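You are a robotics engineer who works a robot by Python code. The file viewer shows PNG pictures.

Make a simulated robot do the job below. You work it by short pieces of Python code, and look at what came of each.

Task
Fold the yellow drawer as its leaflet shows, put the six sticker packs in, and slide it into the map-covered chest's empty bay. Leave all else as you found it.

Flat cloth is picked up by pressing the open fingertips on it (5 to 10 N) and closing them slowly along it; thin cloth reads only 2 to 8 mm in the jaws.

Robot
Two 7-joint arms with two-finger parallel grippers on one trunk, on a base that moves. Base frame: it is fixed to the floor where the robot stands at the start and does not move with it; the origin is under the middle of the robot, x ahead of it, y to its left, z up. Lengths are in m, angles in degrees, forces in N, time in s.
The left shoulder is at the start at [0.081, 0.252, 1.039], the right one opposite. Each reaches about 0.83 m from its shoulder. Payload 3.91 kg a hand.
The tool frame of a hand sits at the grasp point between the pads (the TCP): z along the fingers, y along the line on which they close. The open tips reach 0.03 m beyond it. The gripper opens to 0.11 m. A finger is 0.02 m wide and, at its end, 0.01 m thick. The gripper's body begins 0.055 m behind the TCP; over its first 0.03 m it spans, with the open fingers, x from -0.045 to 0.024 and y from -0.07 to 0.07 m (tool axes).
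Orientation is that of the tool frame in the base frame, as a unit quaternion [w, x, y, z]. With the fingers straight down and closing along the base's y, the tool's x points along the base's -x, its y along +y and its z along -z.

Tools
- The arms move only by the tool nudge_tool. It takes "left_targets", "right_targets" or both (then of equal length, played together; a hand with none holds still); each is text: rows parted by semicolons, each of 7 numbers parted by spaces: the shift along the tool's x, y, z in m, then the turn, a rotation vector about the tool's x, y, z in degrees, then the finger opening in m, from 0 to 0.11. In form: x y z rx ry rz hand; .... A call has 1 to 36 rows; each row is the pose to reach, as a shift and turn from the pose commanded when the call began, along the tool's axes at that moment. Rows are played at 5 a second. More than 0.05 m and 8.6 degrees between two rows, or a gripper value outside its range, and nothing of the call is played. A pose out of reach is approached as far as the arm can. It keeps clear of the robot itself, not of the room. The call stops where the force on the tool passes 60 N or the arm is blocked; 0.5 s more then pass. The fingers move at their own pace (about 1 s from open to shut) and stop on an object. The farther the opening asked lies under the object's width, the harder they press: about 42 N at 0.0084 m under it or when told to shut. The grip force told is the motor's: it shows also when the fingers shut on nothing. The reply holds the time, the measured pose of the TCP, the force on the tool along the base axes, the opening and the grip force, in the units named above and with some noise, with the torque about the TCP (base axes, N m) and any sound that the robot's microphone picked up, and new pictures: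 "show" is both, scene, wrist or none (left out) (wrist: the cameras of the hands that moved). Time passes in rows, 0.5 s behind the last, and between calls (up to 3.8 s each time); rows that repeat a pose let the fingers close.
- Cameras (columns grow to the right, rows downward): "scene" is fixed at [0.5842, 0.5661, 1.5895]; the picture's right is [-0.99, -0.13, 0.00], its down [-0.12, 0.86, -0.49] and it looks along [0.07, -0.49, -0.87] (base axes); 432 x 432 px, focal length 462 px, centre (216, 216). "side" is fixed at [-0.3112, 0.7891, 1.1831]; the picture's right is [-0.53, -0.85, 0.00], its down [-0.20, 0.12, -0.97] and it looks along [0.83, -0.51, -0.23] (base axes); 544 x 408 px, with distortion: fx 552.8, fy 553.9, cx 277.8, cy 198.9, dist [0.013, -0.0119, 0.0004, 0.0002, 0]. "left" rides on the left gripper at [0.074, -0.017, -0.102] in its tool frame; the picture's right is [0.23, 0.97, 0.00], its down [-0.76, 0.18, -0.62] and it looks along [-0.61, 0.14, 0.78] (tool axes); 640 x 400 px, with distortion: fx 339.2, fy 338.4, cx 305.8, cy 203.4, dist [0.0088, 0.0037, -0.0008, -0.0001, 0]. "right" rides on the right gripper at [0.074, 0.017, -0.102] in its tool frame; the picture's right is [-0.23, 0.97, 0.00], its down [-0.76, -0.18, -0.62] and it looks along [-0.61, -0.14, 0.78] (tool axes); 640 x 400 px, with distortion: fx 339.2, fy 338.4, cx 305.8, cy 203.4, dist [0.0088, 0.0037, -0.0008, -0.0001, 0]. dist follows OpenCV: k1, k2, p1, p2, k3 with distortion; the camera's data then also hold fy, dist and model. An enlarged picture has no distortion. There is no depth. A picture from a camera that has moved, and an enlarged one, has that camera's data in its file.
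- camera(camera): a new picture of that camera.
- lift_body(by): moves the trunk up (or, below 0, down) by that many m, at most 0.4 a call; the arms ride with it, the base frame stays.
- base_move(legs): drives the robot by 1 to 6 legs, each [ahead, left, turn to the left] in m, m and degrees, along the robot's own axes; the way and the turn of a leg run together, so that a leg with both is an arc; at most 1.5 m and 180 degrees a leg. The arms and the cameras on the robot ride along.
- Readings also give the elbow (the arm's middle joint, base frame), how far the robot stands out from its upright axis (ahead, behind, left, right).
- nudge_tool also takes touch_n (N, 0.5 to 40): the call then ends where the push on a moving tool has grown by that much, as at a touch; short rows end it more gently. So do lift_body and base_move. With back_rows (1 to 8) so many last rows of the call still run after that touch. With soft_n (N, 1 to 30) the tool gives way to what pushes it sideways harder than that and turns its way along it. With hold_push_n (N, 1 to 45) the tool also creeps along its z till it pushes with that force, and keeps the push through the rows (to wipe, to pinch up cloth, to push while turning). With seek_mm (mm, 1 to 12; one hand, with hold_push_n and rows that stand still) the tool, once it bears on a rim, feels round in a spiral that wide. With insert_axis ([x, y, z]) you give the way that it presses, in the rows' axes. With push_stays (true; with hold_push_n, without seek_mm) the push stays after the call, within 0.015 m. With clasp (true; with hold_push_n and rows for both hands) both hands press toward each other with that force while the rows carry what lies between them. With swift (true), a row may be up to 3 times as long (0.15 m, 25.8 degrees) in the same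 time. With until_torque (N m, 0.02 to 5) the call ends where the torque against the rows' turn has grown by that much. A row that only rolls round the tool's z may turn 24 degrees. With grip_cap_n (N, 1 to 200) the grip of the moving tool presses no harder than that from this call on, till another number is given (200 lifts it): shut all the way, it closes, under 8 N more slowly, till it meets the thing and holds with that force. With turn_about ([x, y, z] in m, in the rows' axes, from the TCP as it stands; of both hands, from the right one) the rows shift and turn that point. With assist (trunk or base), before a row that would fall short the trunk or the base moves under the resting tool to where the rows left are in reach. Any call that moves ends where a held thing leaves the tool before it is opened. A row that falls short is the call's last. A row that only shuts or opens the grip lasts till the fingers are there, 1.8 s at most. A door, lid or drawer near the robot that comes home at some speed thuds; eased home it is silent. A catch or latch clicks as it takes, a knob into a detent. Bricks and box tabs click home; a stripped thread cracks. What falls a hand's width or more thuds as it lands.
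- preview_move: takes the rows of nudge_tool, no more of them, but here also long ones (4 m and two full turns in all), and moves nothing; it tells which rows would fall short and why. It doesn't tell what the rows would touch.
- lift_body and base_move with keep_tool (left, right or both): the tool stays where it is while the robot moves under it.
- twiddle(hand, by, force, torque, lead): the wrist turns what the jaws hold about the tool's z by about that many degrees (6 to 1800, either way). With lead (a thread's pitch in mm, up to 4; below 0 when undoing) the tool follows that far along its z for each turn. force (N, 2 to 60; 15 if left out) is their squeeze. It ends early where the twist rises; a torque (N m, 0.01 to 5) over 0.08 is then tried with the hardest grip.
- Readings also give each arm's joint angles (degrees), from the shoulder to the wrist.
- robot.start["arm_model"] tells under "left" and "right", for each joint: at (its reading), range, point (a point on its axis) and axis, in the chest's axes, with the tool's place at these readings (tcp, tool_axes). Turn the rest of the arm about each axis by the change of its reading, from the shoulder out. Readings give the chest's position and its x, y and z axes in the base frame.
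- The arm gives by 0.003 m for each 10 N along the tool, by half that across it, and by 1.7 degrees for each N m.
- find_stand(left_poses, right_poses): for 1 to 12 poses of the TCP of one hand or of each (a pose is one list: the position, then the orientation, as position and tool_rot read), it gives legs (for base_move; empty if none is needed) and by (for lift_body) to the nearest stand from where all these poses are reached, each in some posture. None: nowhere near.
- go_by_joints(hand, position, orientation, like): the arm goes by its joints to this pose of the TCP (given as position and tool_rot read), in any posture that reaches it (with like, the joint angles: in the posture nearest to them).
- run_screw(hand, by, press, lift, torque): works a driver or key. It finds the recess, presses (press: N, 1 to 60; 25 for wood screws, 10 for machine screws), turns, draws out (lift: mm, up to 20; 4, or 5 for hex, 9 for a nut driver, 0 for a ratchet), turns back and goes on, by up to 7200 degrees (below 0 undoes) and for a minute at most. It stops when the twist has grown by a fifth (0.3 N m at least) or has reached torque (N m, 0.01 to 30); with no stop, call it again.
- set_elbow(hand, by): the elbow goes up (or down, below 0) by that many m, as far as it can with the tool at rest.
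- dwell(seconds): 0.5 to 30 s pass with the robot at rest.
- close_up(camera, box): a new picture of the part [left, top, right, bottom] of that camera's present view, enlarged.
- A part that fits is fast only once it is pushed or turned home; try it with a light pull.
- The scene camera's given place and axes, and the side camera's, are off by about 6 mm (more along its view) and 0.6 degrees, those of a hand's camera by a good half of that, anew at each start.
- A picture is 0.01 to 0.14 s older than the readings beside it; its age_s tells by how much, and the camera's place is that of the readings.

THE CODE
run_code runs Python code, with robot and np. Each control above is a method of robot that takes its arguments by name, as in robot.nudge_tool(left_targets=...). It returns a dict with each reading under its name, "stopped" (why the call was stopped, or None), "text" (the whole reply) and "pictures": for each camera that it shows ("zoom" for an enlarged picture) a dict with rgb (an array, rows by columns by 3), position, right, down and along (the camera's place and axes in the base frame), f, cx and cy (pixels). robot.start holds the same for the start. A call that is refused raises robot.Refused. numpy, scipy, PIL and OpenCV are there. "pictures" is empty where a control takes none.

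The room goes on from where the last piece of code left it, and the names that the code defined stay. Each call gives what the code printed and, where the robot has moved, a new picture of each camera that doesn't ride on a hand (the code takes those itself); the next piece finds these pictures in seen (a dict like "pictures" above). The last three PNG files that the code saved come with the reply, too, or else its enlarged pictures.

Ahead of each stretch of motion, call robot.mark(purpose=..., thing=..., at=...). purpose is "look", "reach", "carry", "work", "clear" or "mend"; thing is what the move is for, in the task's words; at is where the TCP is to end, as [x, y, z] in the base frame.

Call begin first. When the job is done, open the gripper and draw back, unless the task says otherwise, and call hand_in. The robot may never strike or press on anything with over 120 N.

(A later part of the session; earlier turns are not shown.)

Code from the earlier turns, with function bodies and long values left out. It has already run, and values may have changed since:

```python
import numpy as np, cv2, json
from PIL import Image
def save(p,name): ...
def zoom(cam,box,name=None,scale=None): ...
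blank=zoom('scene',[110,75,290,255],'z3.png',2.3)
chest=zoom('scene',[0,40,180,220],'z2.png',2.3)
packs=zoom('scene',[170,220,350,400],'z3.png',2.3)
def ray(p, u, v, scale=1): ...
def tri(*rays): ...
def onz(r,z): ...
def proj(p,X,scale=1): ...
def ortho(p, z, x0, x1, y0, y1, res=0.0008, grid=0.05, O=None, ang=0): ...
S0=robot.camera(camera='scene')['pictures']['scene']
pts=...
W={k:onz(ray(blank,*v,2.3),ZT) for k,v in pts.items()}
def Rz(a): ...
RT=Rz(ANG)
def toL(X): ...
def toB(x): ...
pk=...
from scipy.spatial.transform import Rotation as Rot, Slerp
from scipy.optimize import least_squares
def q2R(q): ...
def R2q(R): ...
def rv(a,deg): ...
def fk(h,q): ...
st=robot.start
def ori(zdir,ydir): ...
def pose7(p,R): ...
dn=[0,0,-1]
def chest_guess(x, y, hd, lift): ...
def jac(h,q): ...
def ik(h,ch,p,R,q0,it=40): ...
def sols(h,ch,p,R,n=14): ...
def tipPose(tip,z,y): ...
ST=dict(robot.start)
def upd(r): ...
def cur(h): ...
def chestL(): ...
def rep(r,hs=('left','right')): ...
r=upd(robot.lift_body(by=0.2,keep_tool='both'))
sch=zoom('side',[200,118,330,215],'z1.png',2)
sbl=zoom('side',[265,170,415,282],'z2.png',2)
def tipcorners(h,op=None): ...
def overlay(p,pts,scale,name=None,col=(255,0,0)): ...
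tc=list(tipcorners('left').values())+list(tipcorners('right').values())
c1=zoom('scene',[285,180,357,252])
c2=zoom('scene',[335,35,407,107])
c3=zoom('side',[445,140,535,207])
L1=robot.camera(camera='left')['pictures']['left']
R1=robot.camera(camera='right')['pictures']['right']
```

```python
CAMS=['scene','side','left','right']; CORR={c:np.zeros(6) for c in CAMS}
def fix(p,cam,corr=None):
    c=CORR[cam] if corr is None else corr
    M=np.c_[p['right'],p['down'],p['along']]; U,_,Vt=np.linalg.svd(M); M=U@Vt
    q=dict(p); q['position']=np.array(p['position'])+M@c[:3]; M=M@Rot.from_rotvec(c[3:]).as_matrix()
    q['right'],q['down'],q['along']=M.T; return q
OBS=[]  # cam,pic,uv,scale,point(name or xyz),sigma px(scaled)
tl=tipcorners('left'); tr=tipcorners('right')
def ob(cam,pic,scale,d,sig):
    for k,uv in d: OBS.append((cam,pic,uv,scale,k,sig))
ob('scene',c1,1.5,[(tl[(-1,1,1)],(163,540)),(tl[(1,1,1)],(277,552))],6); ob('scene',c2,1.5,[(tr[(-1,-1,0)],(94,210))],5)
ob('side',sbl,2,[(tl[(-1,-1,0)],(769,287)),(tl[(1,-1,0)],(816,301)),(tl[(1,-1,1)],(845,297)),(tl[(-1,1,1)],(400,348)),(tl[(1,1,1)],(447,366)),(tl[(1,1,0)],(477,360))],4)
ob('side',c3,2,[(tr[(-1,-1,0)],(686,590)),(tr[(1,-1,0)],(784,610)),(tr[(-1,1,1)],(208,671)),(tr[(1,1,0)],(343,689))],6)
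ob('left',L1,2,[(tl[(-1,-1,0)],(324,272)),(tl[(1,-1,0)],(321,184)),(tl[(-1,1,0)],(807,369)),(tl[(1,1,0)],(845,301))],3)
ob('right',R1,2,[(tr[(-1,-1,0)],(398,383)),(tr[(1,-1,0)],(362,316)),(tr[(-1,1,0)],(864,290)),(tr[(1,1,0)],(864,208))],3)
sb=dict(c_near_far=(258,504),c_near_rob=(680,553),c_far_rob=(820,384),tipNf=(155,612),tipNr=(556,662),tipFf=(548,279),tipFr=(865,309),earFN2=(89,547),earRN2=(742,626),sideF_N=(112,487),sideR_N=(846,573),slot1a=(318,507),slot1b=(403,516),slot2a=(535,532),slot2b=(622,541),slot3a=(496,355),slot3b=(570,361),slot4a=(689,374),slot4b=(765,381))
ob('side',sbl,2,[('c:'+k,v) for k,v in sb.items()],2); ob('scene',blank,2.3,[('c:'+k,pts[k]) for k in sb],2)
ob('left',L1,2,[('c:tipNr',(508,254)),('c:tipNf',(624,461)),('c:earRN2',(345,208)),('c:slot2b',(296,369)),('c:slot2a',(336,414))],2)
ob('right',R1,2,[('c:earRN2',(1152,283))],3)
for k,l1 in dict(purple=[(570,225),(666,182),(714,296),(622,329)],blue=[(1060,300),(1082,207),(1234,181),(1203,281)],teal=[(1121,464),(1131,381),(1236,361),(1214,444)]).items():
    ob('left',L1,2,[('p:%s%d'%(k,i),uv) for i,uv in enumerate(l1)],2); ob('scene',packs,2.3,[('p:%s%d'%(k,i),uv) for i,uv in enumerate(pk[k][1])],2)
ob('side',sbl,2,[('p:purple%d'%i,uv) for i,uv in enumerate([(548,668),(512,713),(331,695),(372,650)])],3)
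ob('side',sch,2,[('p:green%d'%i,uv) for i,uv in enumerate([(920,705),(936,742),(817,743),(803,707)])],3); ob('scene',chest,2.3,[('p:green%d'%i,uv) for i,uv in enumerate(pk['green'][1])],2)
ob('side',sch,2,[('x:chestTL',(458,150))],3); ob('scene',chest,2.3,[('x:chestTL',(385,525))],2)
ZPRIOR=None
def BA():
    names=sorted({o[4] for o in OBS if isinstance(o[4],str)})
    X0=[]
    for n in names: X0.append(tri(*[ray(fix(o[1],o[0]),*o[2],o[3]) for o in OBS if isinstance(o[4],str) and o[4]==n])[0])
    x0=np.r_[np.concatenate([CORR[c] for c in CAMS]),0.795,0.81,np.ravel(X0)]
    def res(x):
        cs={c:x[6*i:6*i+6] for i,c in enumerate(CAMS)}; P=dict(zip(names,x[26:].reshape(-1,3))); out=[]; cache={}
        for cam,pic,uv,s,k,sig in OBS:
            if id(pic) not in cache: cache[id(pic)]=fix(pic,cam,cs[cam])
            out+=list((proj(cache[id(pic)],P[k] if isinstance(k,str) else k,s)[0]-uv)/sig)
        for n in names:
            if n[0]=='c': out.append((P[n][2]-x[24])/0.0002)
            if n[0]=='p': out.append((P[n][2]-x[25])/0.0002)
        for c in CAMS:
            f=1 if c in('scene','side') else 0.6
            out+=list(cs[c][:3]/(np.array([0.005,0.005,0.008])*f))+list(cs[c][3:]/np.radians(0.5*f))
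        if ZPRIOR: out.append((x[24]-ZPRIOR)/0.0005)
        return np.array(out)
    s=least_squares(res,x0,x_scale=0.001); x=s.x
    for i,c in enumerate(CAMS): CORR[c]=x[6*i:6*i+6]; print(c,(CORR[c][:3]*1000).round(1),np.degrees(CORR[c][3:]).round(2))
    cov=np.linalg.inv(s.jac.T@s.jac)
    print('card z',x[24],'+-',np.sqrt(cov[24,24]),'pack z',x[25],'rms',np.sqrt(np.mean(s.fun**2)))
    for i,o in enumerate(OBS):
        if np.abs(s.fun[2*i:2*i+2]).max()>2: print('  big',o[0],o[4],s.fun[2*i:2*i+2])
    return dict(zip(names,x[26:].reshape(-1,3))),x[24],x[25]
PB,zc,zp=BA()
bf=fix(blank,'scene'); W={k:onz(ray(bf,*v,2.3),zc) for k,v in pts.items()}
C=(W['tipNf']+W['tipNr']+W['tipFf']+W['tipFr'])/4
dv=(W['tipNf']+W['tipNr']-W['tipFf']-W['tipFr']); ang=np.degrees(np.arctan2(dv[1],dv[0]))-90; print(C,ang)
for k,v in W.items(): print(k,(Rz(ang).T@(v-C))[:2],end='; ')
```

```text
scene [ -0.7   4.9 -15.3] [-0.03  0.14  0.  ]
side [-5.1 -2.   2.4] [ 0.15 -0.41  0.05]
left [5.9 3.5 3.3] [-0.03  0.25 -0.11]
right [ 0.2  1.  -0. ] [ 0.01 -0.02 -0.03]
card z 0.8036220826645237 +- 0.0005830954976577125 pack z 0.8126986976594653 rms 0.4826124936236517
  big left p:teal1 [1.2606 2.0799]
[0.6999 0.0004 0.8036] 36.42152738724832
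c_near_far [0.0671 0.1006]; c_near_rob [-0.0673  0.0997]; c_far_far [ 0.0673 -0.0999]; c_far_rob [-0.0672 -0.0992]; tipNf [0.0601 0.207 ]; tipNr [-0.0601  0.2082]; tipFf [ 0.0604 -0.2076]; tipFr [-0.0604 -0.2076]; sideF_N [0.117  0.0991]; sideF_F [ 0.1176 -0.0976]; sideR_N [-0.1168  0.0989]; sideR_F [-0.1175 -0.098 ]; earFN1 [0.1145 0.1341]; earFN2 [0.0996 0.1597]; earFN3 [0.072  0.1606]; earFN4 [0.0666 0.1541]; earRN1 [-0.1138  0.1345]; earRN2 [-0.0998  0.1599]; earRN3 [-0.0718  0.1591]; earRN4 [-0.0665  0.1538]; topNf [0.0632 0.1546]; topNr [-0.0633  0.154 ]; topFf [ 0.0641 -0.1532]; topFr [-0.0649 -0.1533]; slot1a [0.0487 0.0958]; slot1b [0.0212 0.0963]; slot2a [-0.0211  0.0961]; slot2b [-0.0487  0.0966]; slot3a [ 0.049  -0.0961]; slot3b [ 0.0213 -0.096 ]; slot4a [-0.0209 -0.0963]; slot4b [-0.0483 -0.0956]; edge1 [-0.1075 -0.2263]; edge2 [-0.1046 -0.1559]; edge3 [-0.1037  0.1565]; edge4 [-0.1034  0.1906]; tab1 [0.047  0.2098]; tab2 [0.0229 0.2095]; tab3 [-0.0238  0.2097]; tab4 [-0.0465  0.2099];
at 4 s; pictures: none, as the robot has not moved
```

```python
ANG=36.42; ZT=0.802; O=np.array([0.6999,0.0004,ZT]); RT=Rz(ANG)
def track(h,chs,poses,q0):
    out=[];q=np.array(q0,float)
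    for ch,(p,R) in zip(chs,poses):
        q,e,P=ik(h,ch,p,R,q,15); out.append((q.copy(),e,P))
    return out
# compare with the lift
ch0=(toL(st['chest position']),RT.T@np.array(st['chest axes']).T); ch1=chestL()
sl=Slerp([0,1],Rot.from_matrix([ch0[1],ch1[1]]))
chs=[(ch0[0]+(ch1[0]-ch0[0])*t,sl(t).as_matrix()) for t in np.linspace(0,1,20)]
for h in ('left','right'):
    o=track(h,chs,[cur(h)]*20,st[h+'_joint angles']); print(o[-1][0].round(0),ST[h+'_joint angles'])
def interp(keys,dp=0.03,da=7.5):
    # keys: list of (p,R,open); straight segments
    out=[]
    for (p0,R0_,o0),(p1,R1_,o1) in zip(keys[:-1],keys[1:]):
        w=Rot.from_matrix(R1_@R0_.T).as_rotvec(); n=max(1,int(np.ceil(max(np.linalg.norm(p1-p0)/dp,np.degrees(np.linalg.norm(w))/da))))
        for i in range(1,n+1):
            t=i/n; out.append((p0+(p1-p0)*t,Rot.from_rotvec(w*t).as_matrix()@R0_,o0+(o1-o0)*t))
    return out
stand0=np.r_[toL([-0.0022,-0.0023,0])[:2],-0.2-ANG]; stand1=np.array([-0.48,0.27,-15.0]); print(stand0)
def rel(p,R,a,b):
    # pose given at stand a -> same body-relative pose at stand b
    Q=Rz(b[2]-a[2]); return Q@(np.array(p)-np.r_[a[:2],0])+np.r_[b[:2],0],Q@R
chF=rel(*chestL(),stand0,stand1)
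def foldA(th,sy=1,x0=-0.066,r=0.041,y=0):
    d=np.array([np.cos(np.radians(th)),0,-np.sin(np.radians(th))]); n=np.array([np.sin(np.radians(th)),0,np.cos(np.radians(th))])
    R=ori(d,sy*n); return np.array([x0,y,0.001])-d*(r+0.03),R
for sy in (1,-1):
    pp,Rp=foldA(0,sy); pp=pp+np.array([-0.08,0,0])
    p0,R0_=rel(*cur('right'),stand0,stand1)
    path=interp([(p0,R0_,0),(pp,Rp,0),(*foldA(0,sy),0)]); n1=len(path)
    path+=[(*foldA(t,sy),0) for t in np.arange(7.5,91,7.5)]
    o=track('right',[chF]*len(path),[(p,R) for p,R,_ in path],ST['right_joint angles'])
    print('sy',sy,'cam dir',Rp[:,0])
    for i in range(0,len(o),2): print(i,i<n1,o[i][0].round(0),round(o[i][1],4),o[i][2][3].round(2))
```

```text
[  80.   33.  -80.   94. -107.   90. -120.] [80.3, 32.6, -80.1, 94.0, -107.1, 89.9, -120.0]
[  81.   37.  -82.  110. -106.   91. -108.] [81.3, 36.8, -82.1, 110.3, -105.9, 91.6, -107.9]
[ -0.5666   0.4147 -36.62  ]
sy 1 cam dir [-0.  1.  0.]
0 True [  78.   41.  -81.  115. -111.   85. -104.] 0.0 [-0.33 -0.23  0.34]
2 True [  70.   49.  -80.  123. -122.   72.  -95.] 0.0 [-0.38 -0.25  0.33]
4 True [  60.   55.  -79.  128. -139.   58.  -83.] 0.0 [-0.43 -0.27  0.31]
6 True [  47.   59.  -76.  129. -162.   46.  -67.] 0.0 [-0.48 -0.27  0.29]
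8 True [  -3.   38.  -25.  126. -162.   38.  -98.] 0.0 [-0.61 -0.16  0.18]
10 True [ -15.   28.  -18.  120. -163.   18. -104.] 0.0001 [-0.66 -0.09  0.16]
12 True [ -19.   21.  -16.  111. -164.   -3. -104.] 0.0 [-0.68 -0.05  0.16]
14 True [ -19.   16.  -16.   99. -162.  -24. -102.] 0.0 [-0.68 -0.02  0.15]
16 True [ -11.   13.  -17.   95. -162.  -20. -102.] 0.0 [-0.63 -0.02  0.13]
18 False [  -9.   10.  -14.  100. -161.   -4. -104.] 0.0001 [-0.62 -0.    0.13]
20 False [ -10.    2.   -7.  112. -164.   25. -108.] 0.0001 [-0.61  0.04  0.12]
22 False [  -3.  -23.   10.  118. -164.   55. -134.] 0.0085 [-0.54  0.16  0.14]
24 False [   5.  -23.   15.  117. -164.   73. -133.] 0.0472 [-0.5   0.14  0.14]
26 False [  12.  -23.   20.  114. -164.   87. -131.] 0.0872 [-0.46  0.13  0.14]
28 False [  34.    9.  -24.   98. -163.  108.  -78.] 0.0002 [-0.38 -0.05  0.15]
sy -1 cam dir [ 0. -1.  0.]
0 True [  81.   37.  -85.  114. -112.   92. -108.] 0.0 [-0.31 -0.21  0.35]
2 True [  81.   36.  -92.  119. -125.   93. -109.] 0.0 [-0.31 -0.21  0.35]
4 True [  81.   36. -100.  124. -140.   95. -110.] 0.0 [-0.31 -0.21  0.34]
6 True [  80.   34. -109.  127. -156.   98. -111.] 0.0 [-0.31 -0.2   0.33]
8 True [  91.   25. -133.  127. -164.   98.  -99.] 0.0002 [-0.26 -0.17  0.37]
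10 True [  94.   11. -147.  124. -164.  103.  -91.] 0.016 [-0.22 -0.11  0.38]
12 True [  88.    7. -147.  119. -164.  111.  -97.] 0.0514 [-0.22 -0.08  0.35]
14 True [  84.    4. -147.  115. -164.  115. -104.] 0.0896 [-0.23 -0.07  0.33]
16 True [  82.    3. -147.  112. -164.  115. -113.] 0.1308 [-0.23 -0.06  0.32]
18 True [  82.    2. -147.  107. -164.  115. -117.] 0.1472 [-0.23 -0.05  0.31]
20 True [  85.    1. -147.  101. -164.  107. -119.] 0.1409 [-0.22 -0.05  0.33]
22 False [  93.    6. -147.  111. -164.   94. -127.] 0.1105 [-0.22 -0.08  0.37]
24 False [ 101.   14. -147.  116. -164.   76. -137.] 0.0755 [-0.23 -0.12  0.42]
26 False [ 106.   23. -147.  118. -164.   57. -146.] 0.0328 [-0.25 -0.17  0.45]
28 False [ 101.   35. -133.  115. -150.   49. -172.] 0.0002 [-0.29 -0.22  0.43]
30 False [ 114.   20. -147.  108. -127.   35. -172.] 0.0177 [-0.24 -0.15  0.49]
32 False [ 115.   16. -147.  106. -117.   35. -172.] 0.0668 [-0.23 -0.13  0.5 ]
at 4 s; pictures: none, as the robot has not moved
```

```python
def show_track(o,step=2):
    for i in list(range(0,len(o)-1,step))+[len(o)-1]: print(i,o[i][0].round(0),round(o[i][1],4),'elb',o[i][2][3].round(2),'wr',o[i][2][5].round(2))
def turnpose(a,c,th=90,r=0.041,dz=0.001):
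    p,R=foldA(th,1,r=r); p=p+np.array([0,0,dz-0.001]); Q=Rz(-a); return Q@p+np.r_[c,0],Q@R
def cen(a): 
    t=np.clip(a/70,0,1); t=t*t*(3-2*t); return np.array([-0.058,-0.008])*t
pp,Rp=foldA(0,1); pp=pp+np.array([-0.07,0,0])
qR,e,P=ik('right',chF,pp,Rp,[-25,8,0,100,0,10,90]); print(qR,e,P[3])
path=interp([(pp,Rp,0),(*foldA(0,1),0)])+[(*foldA(t,1),0) for t in np.arange(7.5,91,7.5)]+[(*turnpose(a,cen(a)),0) for a in np.arange(7.5,181,7.5)]+[(*turnpose(180,cen(180),th),0) for th in (97,105,112,120)]
o=track('right',[chF]*len(path),[(p,R) for p,R,_ in path],qR); show_track(o,3)
print('joint path at present stand')
chN=chestL()
def jpath(h,ch,q0,q1,n=8):
    for t in np.linspace(0,1,n+1):
        q=np.array(q0)*(1-t)+np.array(q1)*t; p,R,P=fk(h,q); print(round(t,2),'tcp',(ch[1]@p+ch[0]).round(2),'elb',(ch[1]@P[3]+ch[0]).round(2),'wr',(ch[1]@P[5]+ch[0]).round(2))
jpath('right',chN,ST['right_joint angles'],qR)
# left: B pinch
def foldB(th,az,sy,xc=-0.058,y=0.04,r=0.032):
    a=np.radians(az); R=ori([np.cos(a),np.sin(a),0],[0,0,sy]); tip=np.array([-r,0,0]); Q=rv([0,1,0],th)
    return np.array([xc-0.066,y,0.001])+Q@(tip-0.03*R[:,2]),Q@R
for sy in (1,-1):
    pw,Rw=tipPose([-0.2,0.32,0.03],[0.8,-0.6,-0.2],[0,0,sy])
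    for q7 in (90,-90):
        qL,e,P=ik('left',chF,pw,Rw,[0,20,-40,100,0,0,q7]); print('sy',sy,'cam',Rw[:,0].round(1),qL.round(0),e)
    qL,e,P=ik('left',chF,pw,Rw,[0,20,-40,100,0,0,90*sy])
    pb,Rb=foldB(0,-50,sy)
    path=interp([(pw,Rw,0),(pb-0.05*Rb[:,2],Rb,0),(pb,Rb,0)])+[(*foldB(t,-50,sy),0) for t in np.arange(7.5,121,7.5)]
    o=track('left',[chF]*len(path),[(p,R) for p,R,_ in path],qL); show_track(o,3)
```

```text
[-18.61    10.2028 -11.44    98.5523   0.475   22.2959  92.6484] 2.9260596776512264e-06 [-0.6699  0.007   0.1452]
0 [-15.   9. -12.  97.   0.  21.  93.] 0.0 elb [-0.65  0.01  0.14] wr [-0.37 -0.    0.  ]
3 [ -9.   9. -13. 100.   0.   4.  93.] 0.0 elb [-0.62  0.    0.13] wr [-0.32 -0.    0.04]
6 [ -5.  10. -14. 116.   2. -37.  94.] 0.0 elb [-0.6  -0.01  0.12] wr [-0.29 -0.    0.13]
9 [  9.   8. -16. 118.   5. -76.  94.] 0.0 elb [-0.52 -0.02  0.11] wr [-0.22 -0.    0.21]
12 [  26.    4.  -17.  105.    8. -104.   94.] 0.0 elb [-0.42 -0.02  0.13] wr [-0.13 -0.    0.25]
15 [  37.    0.  -18.   91.    9. -115.  102.] 0.0001 elb [-0.36 -0.01  0.16] wr [-0.07  0.01  0.26]
18 [  37.    4.  -26.   94.   16. -115.  134.] 0.0001 elb [-0.36 -0.03  0.16] wr [-0.08  0.03  0.26]
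21 [  37.    6.  -30.   96.   19. -115.  161.] 0.0003 elb [-0.37 -0.04  0.16] wr [-0.09  0.05  0.26]
24 [  34.   -5.  -20.   92.    4. -115.  172.] 0.0039 elb [-0.36  0.02  0.15] wr [-0.08  0.06  0.26]
27 [  35.  -23.    0.   86.  -22. -111.  172.] 0.009 elb [-0.34  0.11  0.18] wr [-0.05  0.05  0.26]
30 [  40.  -23.   11.   83.  -22. -108.  172.] 0.073 elb [-0.32  0.1   0.19] wr [-0.04 -0.    0.26]
33 [  49.  -23.   29.   74.  -24. -105.  172.] 0.13 elb [-0.29  0.08  0.22] wr [-0.02 -0.07  0.25]
36 [137. -23. 147. 108. -94. -10. 172.] 0.3549 elb [-0.24  0.07  0.61] wr [-0.13 -0.14  0.41]
39 [122. -23. 147.  94. -82. -24. 172.] 0.0985 elb [-0.19  0.06  0.48] wr [-0.09 -0.12  0.25]
42 [107. -23. 147.  87. -61. -50. 165.] 0.0776 elb [-0.19  0.05  0.45] wr [-0.1  -0.11  0.21]
joint path at present stand
0.0 tcp [-0.32  0.06  0.17] elb [-0.59 -0.1   0.35] wr [-0.32  0.06  0.36]
0.12 tcp [-0.33  0.16  0.15] elb [-0.59 -0.08  0.3 ] wr [-0.32  0.07  0.32]
0.25 tcp [-0.33  0.23  0.16] elb [-0.6  -0.05  0.24] wr [-0.32  0.08  0.28]
0.38 tcp [-0.32  0.27  0.2 ] elb [-0.63 -0.01  0.2 ] wr [-0.34  0.08  0.24]
0.5 tcp [-0.3   0.26  0.23] elb [-0.66  0.03  0.16] wr [-0.36  0.09  0.19]
0.62 tcp [-0.28  0.22  0.22] elb [-0.7   0.08  0.13] wr [-0.39  0.09  0.14]
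0.75 tcp [-0.29  0.16  0.18] elb [-0.75  0.14  0.12] wr [-0.44  0.1   0.09]
0.88 tcp [-0.33  0.1   0.1 ] elb [-0.79  0.19  0.13] wr [-0.51  0.11  0.04]
1.0 tcp [-0.41  0.06  0.  ] elb [-0.84  0.24  0.15] wr [-0.59  0.13  0.  ]
sy 1 cam [ 0.6  0.8 -0. ] [-21.  35. -43. 119. -97. -31.  15.] 0.00011820244932374342
sy 1 cam [ 0.6  0.8 -0. ] [-36.  11. -18. 119.  -3.   8. -93.] 0.00012171729806542113
0 [-17.  32. -46. 116. -98. -30.  14.] 0.0 elb [-0.47  0.69  0.18] wr [-0.37  0.42  0.06]
3 [  -7.   21.  -53.  104. -105.  -28.   18.] 0.0 elb [-0.45  0.63  0.14] wr [-0.35  0.35  0.04]
6 [   5.   11.  -61.   89. -112.  -30.   27.] 0.0 elb [-0.41  0.55  0.11] wr [-0.34  0.27  0.01]
9 [  15.    2.  -63.   74. -114.  -31.   32.] 0.0 elb [-0.37  0.49  0.11] wr [-0.3   0.21  0.  ]
12 [  9.   2. -54.  89. -55. -20. -15.] 0.0 elb [-0.39  0.49  0.11] wr [-0.28  0.21  0.07]
15 [ 22.   8. -63.  98. -15. -38. -21.] 0.0 elb [-0.32  0.51  0.12] wr [-0.25  0.21  0.12]
18 [ 31.  10. -62.  99.  16. -46. -20.] 0.0 elb [-0.26  0.51  0.14] wr [-0.19  0.21  0.16]
21 [ 39.  10. -59.  92.  45. -50. -21.] 0.0 elb [-0.22  0.5   0.16] wr [-0.12  0.21  0.17]
24 [ 43.   7. -54.  78.  72. -56. -28.] 0.0 elb [-0.2   0.48  0.17] wr [-0.06  0.21  0.16]
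25 [ 44.   6. -52.  72.  79. -59. -30.] 0.0 elb [-0.2   0.47  0.18] wr [-0.04  0.21  0.15]
sy -1 cam [-0.6 -0.8  0. ] [-36.  11. -18. 119.  -3.   8.  87.] 0.00012126021501066792
sy -1 cam [-0.6 -0.8  0. ] [ -21.   35.  -43.  119.  -97.  -31. -165.] 0.00011779670780308975
0 [ -17.   32.  -46.  116.  -98.  -30. -166.] 0.0 elb [-0.47  0.69  0.18] wr [-0.37  0.42  0.06]
3 [  -7.   21.  -53.  104. -105.  -28. -162.] 0.0 elb [-0.45  0.63  0.14] wr [-0.35  0.35  0.04]
6 [   5.   11.  -61.   89. -112.  -30. -153.] 0.0 elb [-0.41  0.55  0.11] wr [-0.34  0.27  0.01]
9 [  15.    2.  -63.   74. -114.  -31. -148.] 0.0 elb [-0.37  0.49  0.11] wr [-0.3   0.21  0.  ]
12 [ -10.  -23.  -23.   89. -131.   16. -154.] 0.0001 elb [-0.51  0.4   0.15] wr [-0.28  0.21  0.07]
15 [  -7.  -23.  -24.   97. -164.   36. -102.] 0.0044 elb [-0.49  0.39  0.15] wr [-0.24  0.21  0.12]
18 [   3.  -23.  -21.   98. -164.   59.  -80.] 0.0058 elb [-0.45  0.38  0.14] wr [-0.19  0.21  0.16]
21 [  14.  -23.  -16.   92. -158.   76.  -63.] 0.0002 elb [-0.39  0.37  0.14] wr [-0.12  0.21  0.17]
24 [  25.  -23.   -8.   78. -147.   87.  -52.] 0.0 elb [-0.33  0.36  0.16] wr [-0.06  0.21  0.16]
25 [  29.  -23.   -4.   72. -144.   89.  -49.] 0.0 elb [-0.31  0.35  0.16] wr [-0.04  0.21  0.15]
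at 4 s; pictures: none, as the robot has not moved
```

```python
def turnpose(a,c,th=90,r=0.041,dz=0.001):
    p,R=foldA(th,1,r=r); p=p+np.array([0,0,dz-0.001]); Q=Rz(a); return Q@p+np.r_[c,0],Q@R
def K(tip,z,y,o=0): return (*tipPose(tip,z,y),o)
def simkeys(h,ch,keys,q0,names=None):
    q=np.array(q0,float)
    for i,(a,b) in enumerate(zip(keys[:-1],keys[1:])):
        path=interp([a,b]); o=track(h,[ch]*len(path),[(p,R) for p,R,_ in path],q); q=o[-1][0]
        print(i,names[i] if names else '',q.round(0),'maxerr %.4f'%max(x[1] for x in o),'elb',o[-1][2][3].round(2),'min elb y %.2f'%min(x[2][3][1] for x in o),'wr',o[-1][2][5].round(2))
    return q
for stand1 in (np.array([-0.48,0.27,-15.0]),):
    chF=rel(*chestL(),stand0,stand1)
    qR,e,P=ik('right',chF,pp,Rp,[-25,8,0,100,0,10,90])
    path=interp([(pp,Rp,0),(*foldA(0,1),0)])+[(*foldA(t,1),0) for t in np.arange(7.5,86,7.5)]+[(*turnpose(a,cen(a),85+25*max(0,a-90)/90),0) for a in np.arange(7.5,181,7.5)]
    o=track('right',[chF]*len(path),[(p,R) for p,R,_ in path],qR); show_track(o,4)
    keys=[path[-1],K([0,-0.06,0],dn,[-1,0,0]),K([0.025,-0.145,0.02],[0.2,0,-1],[-1,0,0]),K([-0.03,-0.1,0.02],[0.2,0,-1],[-1,0,0]),K([-0.14,-0.145,0.02],[0.3,0,-1],[-0.5,1,0]),K([-0.11,-0.16,-0.01],[0.8,0,-0.55],[0,1,0]),K([-0.08,-0.1,0.08],[0.5,0.3,-0.8],[0,1,0]),K([-0.058,-0.1,0.06],[0.1,0.5,-0.87],[0,1,0]),K([-0.058,-0.105,0.02],dn,[0,1,0])]
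    simkeys('right',chF,keys,o[-1][0],['hold','ear','ear','ear2','flap','flapup','roll','lock'])
    wait=K([-0.19,0.28,0.09],[0.55,-0.6,-0.58],[0.6,0.8,0])
    for q0 in ([20,20,-50,100,0,-50,30],[50,30,-80,100,-130,60,-120]):
        qL,e,P=ik('left',chF,wait[0],wait[1],q0); print('L',qL.round(0),e,P[3])
        keys=[wait,K([-0.165,0.04,-0.015],[0.55,-0.6,-0.58],[0.6,0.8,0]),K([-0.105,0.04,0.035],[0.55,-0.6,-0.58],[0.6,0.8,0]),K([-0.14,0.13,0.02],[0.15,-0.42,-0.89],[0,1,0]),K([0.02,0.13,0.02],[0.15,-0.42,-0.89],[0,1,0]),K([-0.058,0.04,0.0],[0.3,-0.55,-0.78],[0,1,0]),K([-0.11,0.15,-0.01],[0.8,-0.2,-0.55],[0,1,0]),K([-0.058,0.085,0.06],[0,-0.5,-0.87],[0,1,0]),K([-0.058,0.09,0.02],dn,[0,1,0]),K([-0.04,0.26,0.0],dn,[0,1,0]),K([0.124,0.448,0.0],dn,[0,1,0])]
        simkeys('left',chF,keys,qL,['B0','B1','ear1','ear2','hold','flap','roll','lock','purple','teal'])
```

```text
0 [-15.   9. -12.  97.   0.  21.  93.] 0.0 elb [-0.65  0.01  0.14] wr [-0.37 -0.    0.  ]
4 [ -9.  10. -13. 107.   1. -10.  94.] 0.0 elb [-0.62 -0.    0.13] wr [-0.32 -0.    0.07]
8 [  3.   9. -15. 119.   4. -64.  94.] 0.0 elb [-0.55 -0.02  0.12] wr [-0.25 -0.    0.19]
12 [  26.    4.  -17.  105.    8. -104.   94.] 0.0 elb [-0.42 -0.02  0.13] wr [-0.13 -0.    0.25]
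16 [  34.    9.  -18.   97.   19. -111.   75.] 0.0 elb [-0.38 -0.06  0.15] wr [-0.1  -0.04  0.26]
20 [  36.   19.  -21.   96.   31. -109.   48.] 0.0 elb [-0.4  -0.11  0.17] wr [-0.1  -0.08  0.26]
24 [  44.   22.  -28.   87.   39. -105.   20.] 0.0 elb [-0.37 -0.14  0.2 ] wr [-0.07 -0.1   0.26]
28 [  52.   21.  -39.   80.   39. -102.   -6.] 0.0 elb [-0.33 -0.13  0.22] wr [-0.03 -0.06  0.26]
32 [ 55.  22. -49.  82.  36. -95. -28.] 0.0 elb [-0.33 -0.14  0.23] wr [-0.04 -0.02  0.26]
36 [ 54.  26. -55.  90.  37. -83. -49.] 0.0 elb [-0.34 -0.16  0.23] wr [-0.07 -0.01  0.25]
37 [ 53.  28. -56.  92.  38. -80. -55.] 0.0 elb [-0.35 -0.16  0.23] wr [-0.08 -0.01  0.25]
0 hold [ 62.  20. -57.  63.  51. -87. -72.] maxerr 0.0001 elb [-0.3  -0.13  0.26] min elb y -0.16 wr [-0.   -0.06  0.22]
1 ear [ 61.  29. -53.  64.  51. -76. -80.] maxerr 0.0000 elb [-0.32 -0.17  0.27] min elb y -0.17 wr [-0.02 -0.15  0.24]
2 ear [ 54.  35. -54.  85.  49. -80. -67.] maxerr 0.0000 elb [-0.37 -0.2   0.25] min elb y -0.20 wr [-0.07 -0.1   0.24]
3 ear2 [ 28.  50. -34. 109.  44. -77.  -4.] maxerr 0.0000 elb [-0.5  -0.23  0.23] min elb y -0.23 wr [-0.2  -0.15  0.23]
4 flap [  1.  40. -15. 103.  24. -27.  13.] maxerr 0.0000 elb [-0.59 -0.17  0.18] min elb y -0.23 wr [-0.29 -0.16  0.11]
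5 flapup [ 29.  49. -29. 107.  61. -62.  10.] maxerr 0.0001 elb [-0.49 -0.23  0.24] min elb y -0.23 wr [-0.19 -0.17  0.26]
6 roll [ 49.  37. -36.  77.  78. -86.   2.] maxerr 0.0000 elb [-0.39 -0.21  0.25] min elb y -0.23 wr [-0.08 -0.21  0.25]
7 lock [ 55.  33. -52.  81.  52. -92.  20.] maxerr 0.0000 elb [-0.36 -0.19  0.25] min elb y -0.21 wr [-0.06 -0.11  0.24]
L [ -5.  37. -47. 143. -14. -55.  38.] 8.948301451691948e-07 [-0.4021  0.7034  0.1727]
0 B0 [ 12.  -3. -56.  92. -28. -46.  40.] maxerr 0.0000 elb [-0.39  0.46  0.12] min elb y 0.46 wr [-0.29  0.17  0.11]
1 B1 [ 20.  -2. -53.  96. -16. -53.  33.] maxerr 0.0000 elb [-0.34  0.46  0.12] min elb y 0.46 wr [-0.23  0.17  0.16]
2 ear1 [ 13.  -9. -33. 107.   4. -89.  46.] maxerr 0.0000 elb [-0.38  0.44  0.12] min elb y 0.44 wr [-0.17  0.22  0.22]
3 ear2 [ 36.  -9. -21.  79.  15. -83.  37.] maxerr 0.0000 elb [-0.25  0.41  0.16] min elb y 0.41 wr [-0.01  0.22  0.22]
4 hold [ 24. -15. -31.  82.   4. -63.  40.] maxerr 0.0000 elb [-0.33  0.39  0.14] min elb y 0.39 wr [-0.12  0.16  0.17]
5 flap [  0.  -8. -44.  96. -57. -55.  64.] maxerr 0.0000 elb [-0.45  0.46  0.12] min elb y 0.40 wr [-0.29  0.19  0.11]
6 roll [ 29. -23. -14.  88.   8. -95.  35.] maxerr 0.0001 elb [-0.31  0.35  0.17] min elb y 0.35 wr [-0.06  0.19  0.25]
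7 lock [  43.  -23.  -28.   63.   -2. -102.   50.] maxerr 0.0001 elb [-0.25  0.33  0.21] min elb y 0.33 wr [-0.06  0.09  0.24]
8 purple [  30.   -4.  -22.   91.    4. -110.   38.] maxerr 0.0000 elb [-0.28  0.44  0.14] min elb y 0.35 wr [-0.04  0.26  0.22]
9 teal [  46.   13.   -8.   66.   16. -100.   16.] maxerr 0.0000 elb [-0.17  0.53  0.2 ] min elb y 0.45 wr [0.12 0.45 0.22]
L [ -16.   27.  -25.  142. -164.   52. -172.] 0.03258558176524201 [-0.4685  0.6752  0.1639]
0 B0 [  10.    6.  -48.   92. -164.   29. -172.] maxerr 0.1342 elb [-0.47  0.46  0.12] min elb y 0.46 wr [-0.25  0.25  0.07]
1 B1 [   3.  -11.  -26.   97. -164.   47. -172.] maxerr 0.1312 elb [-0.35  0.5   0.12] min elb y 0.45 wr [-0.19  0.24  0.12]
2 ear1 [ 102.    3. -134.  107. -142.   37.  -31.] maxerr 0.1276 elb [-0.07  0.42  0.43] min elb y 0.35 wr [-0.17  0.22  0.22]
3 ear2 [ 106.    1. -146.   79.  -86.   12.  -85.] maxerr 0.0002 elb [-0.08  0.41  0.45] min elb y 0.41 wr [-0.01  0.22  0.22]
4 hold [  89.   -1. -127.   82. -150.   33.  -43.] maxerr 0.0003 elb [-0.09  0.4   0.36] min elb y 0.40 wr [-0.12  0.16  0.17]
5 flap [  80.   -9. -137.   96. -164.   92.  -32.] maxerr 0.0001 elb [-0.13  0.37  0.31] min elb y 0.37 wr [-0.29  0.19  0.11]
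6 roll [ 100.    8. -125.   88.  -94.   25.  -82.] maxerr 0.0003 elb [-0.07  0.45  0.43] min elb y 0.38 wr [-0.06  0.19  0.25]
7 lock [  96.  -11. -127.   63.  -76.   56.  -95.] maxerr 0.0001 elb [-0.11  0.35  0.4 ] min elb y 0.35 wr [-0.06  0.09  0.24]
8 purple [ 104.   12. -137.   91.  -87.   44.  -88.] maxerr 0.0000 elb [-0.06  0.47  0.44] min elb y 0.37 wr [-0.04  0.26  0.22]
9 teal [  98.   32. -132.   66.  -71.   50. -138.] maxerr 0.0000 elb [-0.07  0.59  0.41] min elb y 0.49 wr [0.12 0.45 0.22]
at 4 s; pictures: none, as the robot has not moved
```

```python
S0f=fix(S0,'scene')
for uv in [(280,186),(300,176),(410,125),(432,115)]: print('floor scene',uv,toL(onz(ray(S0f,*uv),0)))
for uv in [(497,168),(533,185),(528,215),(604,270),(400,110)]: print('floor R',uv,toL(onz(ray(fix(R1,'right'),*uv,2),0)))
cf=fix(chest,'scene'); print('table right edge',toL(onz(ray(cf,330,388,2.3),ZT)),toL(onz(ray(cf,990,138,2.3),ZT)))
stand0=np.r_[toL([-0.0022,-0.0023,0])[:2],-0.2-ANG]; stand1=np.array([-0.47,0.29,-22.0]); chF=rel(*chestL(),stand0,stand1); chN=chestL()
qR,e,P=ik('right',chF,pp,Rp,[-30,-2,0,100,-10,10,100]); print(qR.round(0),e,P[3])
path=interp([(pp,Rp,0),(*foldA(0,1),0)])+[(*foldA(t,1),0) for t in np.arange(7.5,86,7.5)]+[(*turnpose(a,cen(a),85+25*max(0,a-90)/90),0) for a in np.arange(7.5,181,7.5)]
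o=track('right',[chF]*len(path),[(p,R) for p,R,_ in path],qR); show_track(o,4)
jpath('right',chN,ST['right_joint angles'],qR)
wait=K([-0.15,0.25,0.09],[0.55,-0.6,-0.58],[0.6,0.8,0])
qL,e,P=ik('left',chF,wait[0],wait[1],[10,20,-50,100,0,-50,30]); print(qL.round(0),e,P[3])
jpath('left',chN,ST['left_joint angles'],qL)
```

```text
floor scene (280, 186) [-0.4908 -0.2537 -0.802 ]
floor scene (300, 176) [-0.5912 -0.2554 -0.802 ]
floor scene (410, 125) [-1.1777 -0.2476 -0.802 ]
floor scene (432, 115) [-1.3043 -0.245  -0.802 ]
floor R (497, 168) [-0.2674 -0.2797 -0.802 ]
floor R (533, 185) [-0.2085 -0.2649 -0.802 ]
floor R (528, 215) [-0.1852 -0.3104 -0.802 ]
floor R (604, 270) [-0.0267 -0.3057 -0.802 ]
floor R (400, 110) [-0.4255 -0.302  -0.802 ]
table right edge [ 0.2077 -0.2741  0.    ] [-0.0959 -0.2731  0.    ]
[-14.  13. -14.  96. -10.  21. 105.] 1.691668701216922e-05 [-0.6722  0.0304  0.1376]
0 [-10.  12. -15.  94. -10.  20. 105.] 0.0 elb [-0.65  0.03  0.13] wr [-0.37 -0.    0.  ]
4 [ -3.  17. -22. 104.  -9. -10. 110.] 0.0 elb [-0.62 -0.01  0.13] wr [-0.32 -0.    0.07]
8 [ 15.  24. -32. 115.   9. -61. 109.] 0.0 elb [-0.55 -0.08  0.14] wr [-0.25 -0.    0.19]
12 [ 36.  15. -35. 100.  24. -98. 106.] 0.0 elb [-0.42 -0.07  0.16] wr [-0.13 -0.    0.25]
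16 [  45.   18.  -38.   91.   35. -103.   84.] 0.0 elb [-0.39 -0.1   0.19] wr [-0.1  -0.04  0.26]
20 [ 48.  25. -41.  90.  45. -99.  54.] 0.0 elb [-0.4  -0.14  0.21] wr [-0.1  -0.08  0.26]
24 [ 55.  25. -47.  80.  51. -96.  22.] 0.0 elb [-0.37 -0.15  0.24] wr [-0.07 -0.1   0.26]
28 [ 63.  20. -56.  72.  49. -94.  -5.] 0.0 elb [-0.34 -0.13  0.26] wr [-0.03 -0.06  0.26]
32 [ 65.  20. -64.  75.  46. -87. -27.] 0.0 elb [-0.33 -0.13  0.27] wr [-0.04 -0.02  0.26]
36 [ 64.  24. -69.  84.  45. -76. -49.] 0.0 elb [-0.35 -0.15  0.27] wr [-0.07 -0.01  0.25]
37 [ 64.  26. -70.  86.  46. -73. -55.] 0.0 elb [-0.35 -0.15  0.26] wr [-0.08 -0.01  0.25]
0.0 tcp [-0.32  0.06  0.17] elb [-0.59 -0.1   0.35] wr [-0.32  0.06  0.36]
0.12 tcp [-0.32  0.15  0.15] elb [-0.59 -0.08  0.3 ] wr [-0.32  0.07  0.32]
0.25 tcp [-0.32  0.22  0.16] elb [-0.6  -0.05  0.25] wr [-0.32  0.07  0.28]
0.38 tcp [-0.31  0.26  0.18] elb [-0.63 -0.02  0.2 ] wr [-0.33  0.08  0.24]
0.5 tcp [-0.29  0.26  0.21] elb [-0.66  0.02  0.17] wr [-0.36  0.08  0.19]
0.62 tcp [-0.28  0.22  0.2 ] elb [-0.7   0.07  0.14] wr [-0.39  0.08  0.14]
0.75 tcp [-0.28  0.17  0.17] elb [-0.74  0.12  0.13] wr [-0.43  0.09  0.09]
0.88 tcp [-0.31  0.11  0.09] elb [-0.78  0.17  0.12] wr [-0.49  0.1   0.04]
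1.0 tcp [-0.39  0.07  0.  ] elb [-0.83  0.21  0.14] wr [-0.57  0.12  0.  ]
[ -3.  29. -44. 139. -16. -60.  37.] 0.00011683723865820517 [-0.3532  0.6713  0.1484]
0.0 tcp [-0.09  0.26  0.15] elb [-0.08  0.57  0.35] wr [-0.09  0.26  0.34]
0.12 tcp [-0.2   0.22  0.13] elb [-0.1   0.58  0.3 ] wr [-0.13  0.27  0.29]
0.25 tcp [-0.29  0.19  0.15] elb [-0.13  0.59  0.26] wr [-0.17  0.29  0.26]
0.38 tcp [-0.34  0.17  0.2 ] elb [-0.16  0.61  0.22] wr [-0.21  0.31  0.24]
0.5 tcp [-0.33  0.17  0.24] elb [-0.19  0.64  0.19] wr [-0.24  0.33  0.22]
0.62 tcp [-0.3   0.18  0.25] elb [-0.23  0.66  0.16] wr [-0.28  0.36  0.21]
0.75 tcp [-0.27  0.21  0.22] elb [-0.27  0.69  0.15] wr [-0.3   0.39  0.21]
0.88 tcp [-0.26  0.25  0.17] elb [-0.31  0.72  0.14] wr [-0.33  0.42  0.21]
1.0 tcp [-0.28  0.32  0.11] elb [-0.36  0.75  0.15] wr [-0.35  0.45  0.22]
at 4 s; pictures: none, as the robot has not moved
```

```python
qR,e,P=ik('right',chF,pp,Rp,[-20,3,0,97,-25,20,112]); print(qR.round(0),e,P[3])
o=track('right',[chF]*len(path),[(p,R) for p,R,_ in path],qR); show_track(o,6)
def goj(h,p,R,like):
    P7=pose7(p,R); r=upd(robot.go_by_joints(hand=h,position=P7[:3],orientation=P7[3:],like=[float(v) for v in like])); rep(r,(h,)); return r
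def mark(purpose,thing,p): robot.mark(purpose=purpose,thing=thing,at=[round(float(v),4) for v in toB(p)])
if min(x[2][3][1] for x in o)>-0.16 and max(x[1] for x in o)<0.002:
    pR,RR=rel(pp,Rp,stand1,stand0); mark('reach','yellow drawer blank',pR); goj('right',pR,RR,qR)
    pL,RL=rel(wait[0],wait[1],stand1,stand0); mark('reach','yellow drawer blank',pL); goj('left',pL,RL,qL)
```

```text
[-15.   8. -10.  97. -25.  23. 117.] 0.00019737320594470265 [-0.6695  0.0536  0.1359]
0 [-11.   8. -11.  94. -25.  21. 117.] 0.0 elb [-0.65  0.05  0.13] wr [-0.37 -0.    0.  ]
6 [ 10.  31. -38. 112.  -8. -38. 127.] 0.0001 elb [-0.58 -0.1   0.15] wr [-0.29 -0.    0.13]
12 [ 43.  22. -45. 100.  32. -93. 115.] 0.0 elb [-0.41 -0.12  0.19] wr [-0.13 -0.    0.25]
18 [ 52.  28. -50.  91.  49. -95.  75.] 0.0 elb [-0.39 -0.15  0.23] wr [-0.1  -0.06  0.26]
24 [ 60.  28. -56.  80.  58. -91.  25.] 0.0 elb [-0.37 -0.17  0.26] wr [-0.07 -0.1   0.26]
30 [ 68.  21. -68.  72.  54. -87. -14.] 0.0 elb [-0.32 -0.14  0.28] wr [-0.03 -0.04  0.26]
36 [ 69.  26. -76.  84.  49. -73. -46.] 0.0 elb [-0.34 -0.16  0.29] wr [-0.07 -0.01  0.25]
37 [ 68.  27. -77.  86.  49. -69. -52.] 0.0 elb [-0.35 -0.16  0.28] wr [-0.08 -0.01  0.25]
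at 4 s; pictures: none, as the robot has not moved
```

```python
best=None
for q0 in ([-14,13,-14,96,-10,21,105],[-14,16,-18,96,0,21,98],[-12,19,-22,96,12,21,90],[-10,22,-27,96,25,21,80]):
    q,e,P=ik('right',chF,pp,Rp,q0); o=track('right',[chF]*len(path),[(p,R) for p,R,_ in path],q); m=min(x[2][3][1] for x in o); print(q.round(0),round(m,3),max(x[1] for x in o))
    if best is None or m>best[0]: best=(m,q)
qR=best[1]
if best[0]>-0.155:
    pR,RR=rel(pp,Rp,stand1,stand0); mark('reach','yellow drawer blank',pR); goj('right',pR,RR,qR)
    pL,RL=rel(wait[0],wait[1],stand1,stand0); mark('reach','yellow drawer blank',pL); goj('left',pL,RL,qL)
```

```text
[-14.  13. -14.  96. -10.  21. 105.] -0.154 5.606969848580023e-05
[-13.  15. -17.  96.  -0.  21.  97.] -0.146 2.4091314666308865e-05
[-12.  18. -20.  96.  11.  21.  88.] -0.135 0.0002955340734936433
[-11.  22. -24.  96.  24.  23.  77.] -0.117 0.00028344840357755533
t 8.4 stopped: None
right tcp [-0.3856  0.067  -0.0003] tip [-0.3566  0.0595 -0.0002] z [ 0.968 -0.253  0.002] y [-0.002  0.001  1.   ] 
    F [-0.5  0.2  0. ] T [ 0.02 -0.01 -0.01] open 0.1099 grip 0.0 elbow [-0.839  0.165  0.144] q [-10.4, 22.3, -25.0, 96.1, 25.4, 23.2, 76.3]
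t 12.8 stopped: None
left tcp [-0.2781  0.3167  0.1087] tip [-0.2667  0.2952  0.0912] z [ 0.378 -0.719 -0.583] y [ 0.851  0.518 -0.087] 
    F [-0.1 -1.3 -0.3] T [-0.02 -0.02  0.  ] open 0.1101 grip 0.0 elbow [-0.364  0.755  0.148] q [-4.2, 28.0, -42.5, 139.3, -14.7, -60.0, 35.0]
at 13 s; pictures: scene, side
```

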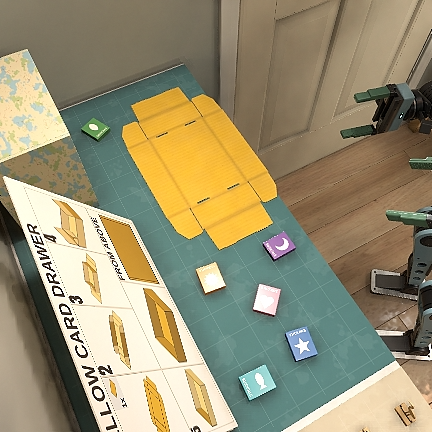

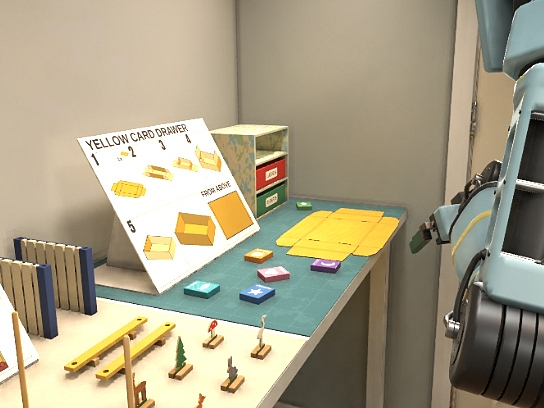

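```python
sch2=zoom('side',[200,118,330,215],'z1.png',2)
def drive_to(stand,**kw):
    x,y,hd=ST['robot x, y, heading']; s=np.r_[toL([x,y,0])[:2],hd-ANG]
    dth=stand[2]-s[2]; d=Rz(-(s[2]+dth/2))@np.r_[np.array(stand[:2])-s[:2],0]
    leg=[round(float(d[0]),4),round(float(d[1]),4),round(float(dth),2)]; print('leg',leg)
    r=upd(robot.base_move(legs=[leg],**kw)); x,y,hd=ST['robot x, y, heading']; print('stand',toL([x,y,0])[:2],hd-ANG); rep(r); return r
mark('reach','yellow drawer blank',pp)
r=drive_to(stand1)
R2=robot.camera(camera='right')['pictures']['right']
c4=zoom('scene',[215,85,335,205])
tc=list(tipcorners('right').values())
overlay(fix(c4,'scene'),tc+list(W.values()),2.3,'z2.png')
overlay(fix(R2,'right'),tc+list(W.values()),2,'z3.png');
```

```text
leg [0.1452, -0.0614, 14.62]
stand [-0.4685  0.2936] -22.12
t 14.6 stopped: None
left tcp [-0.1684  0.269   0.1074] tip [-0.152   0.2509  0.09  ] z [ 0.544 -0.605 -0.581] y [ 0.698  0.711 -0.085] 
    F [-0.1  0.5  0.1] T [ 0.   -0.03  0.02] open 0.1101 grip 0.0 elbow [-0.361  0.671  0.147] q [-4.1, 28.0, -42.5, 139.3, -14.7, -59.8, 34.9]
right tcp [-0.2089 -0.0005  0.0006] tip [-0.1789 -0.0007  0.0006] z [ 1.    -0.006 -0.001] y [ 0.001 -0.001  1.   ] 
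    F [-0.5 -0.1  0.8] T [-0.    0.01  0.04] open 0.1099 grip 0.2 elbow [-0.672 -0.019  0.143] q [-10.4, 22.2, -24.9, 96.3, 25.5, 22.9, 76.2]
at 15 s; pictures: scene, side, z1.png, z2.png, z3.png
```

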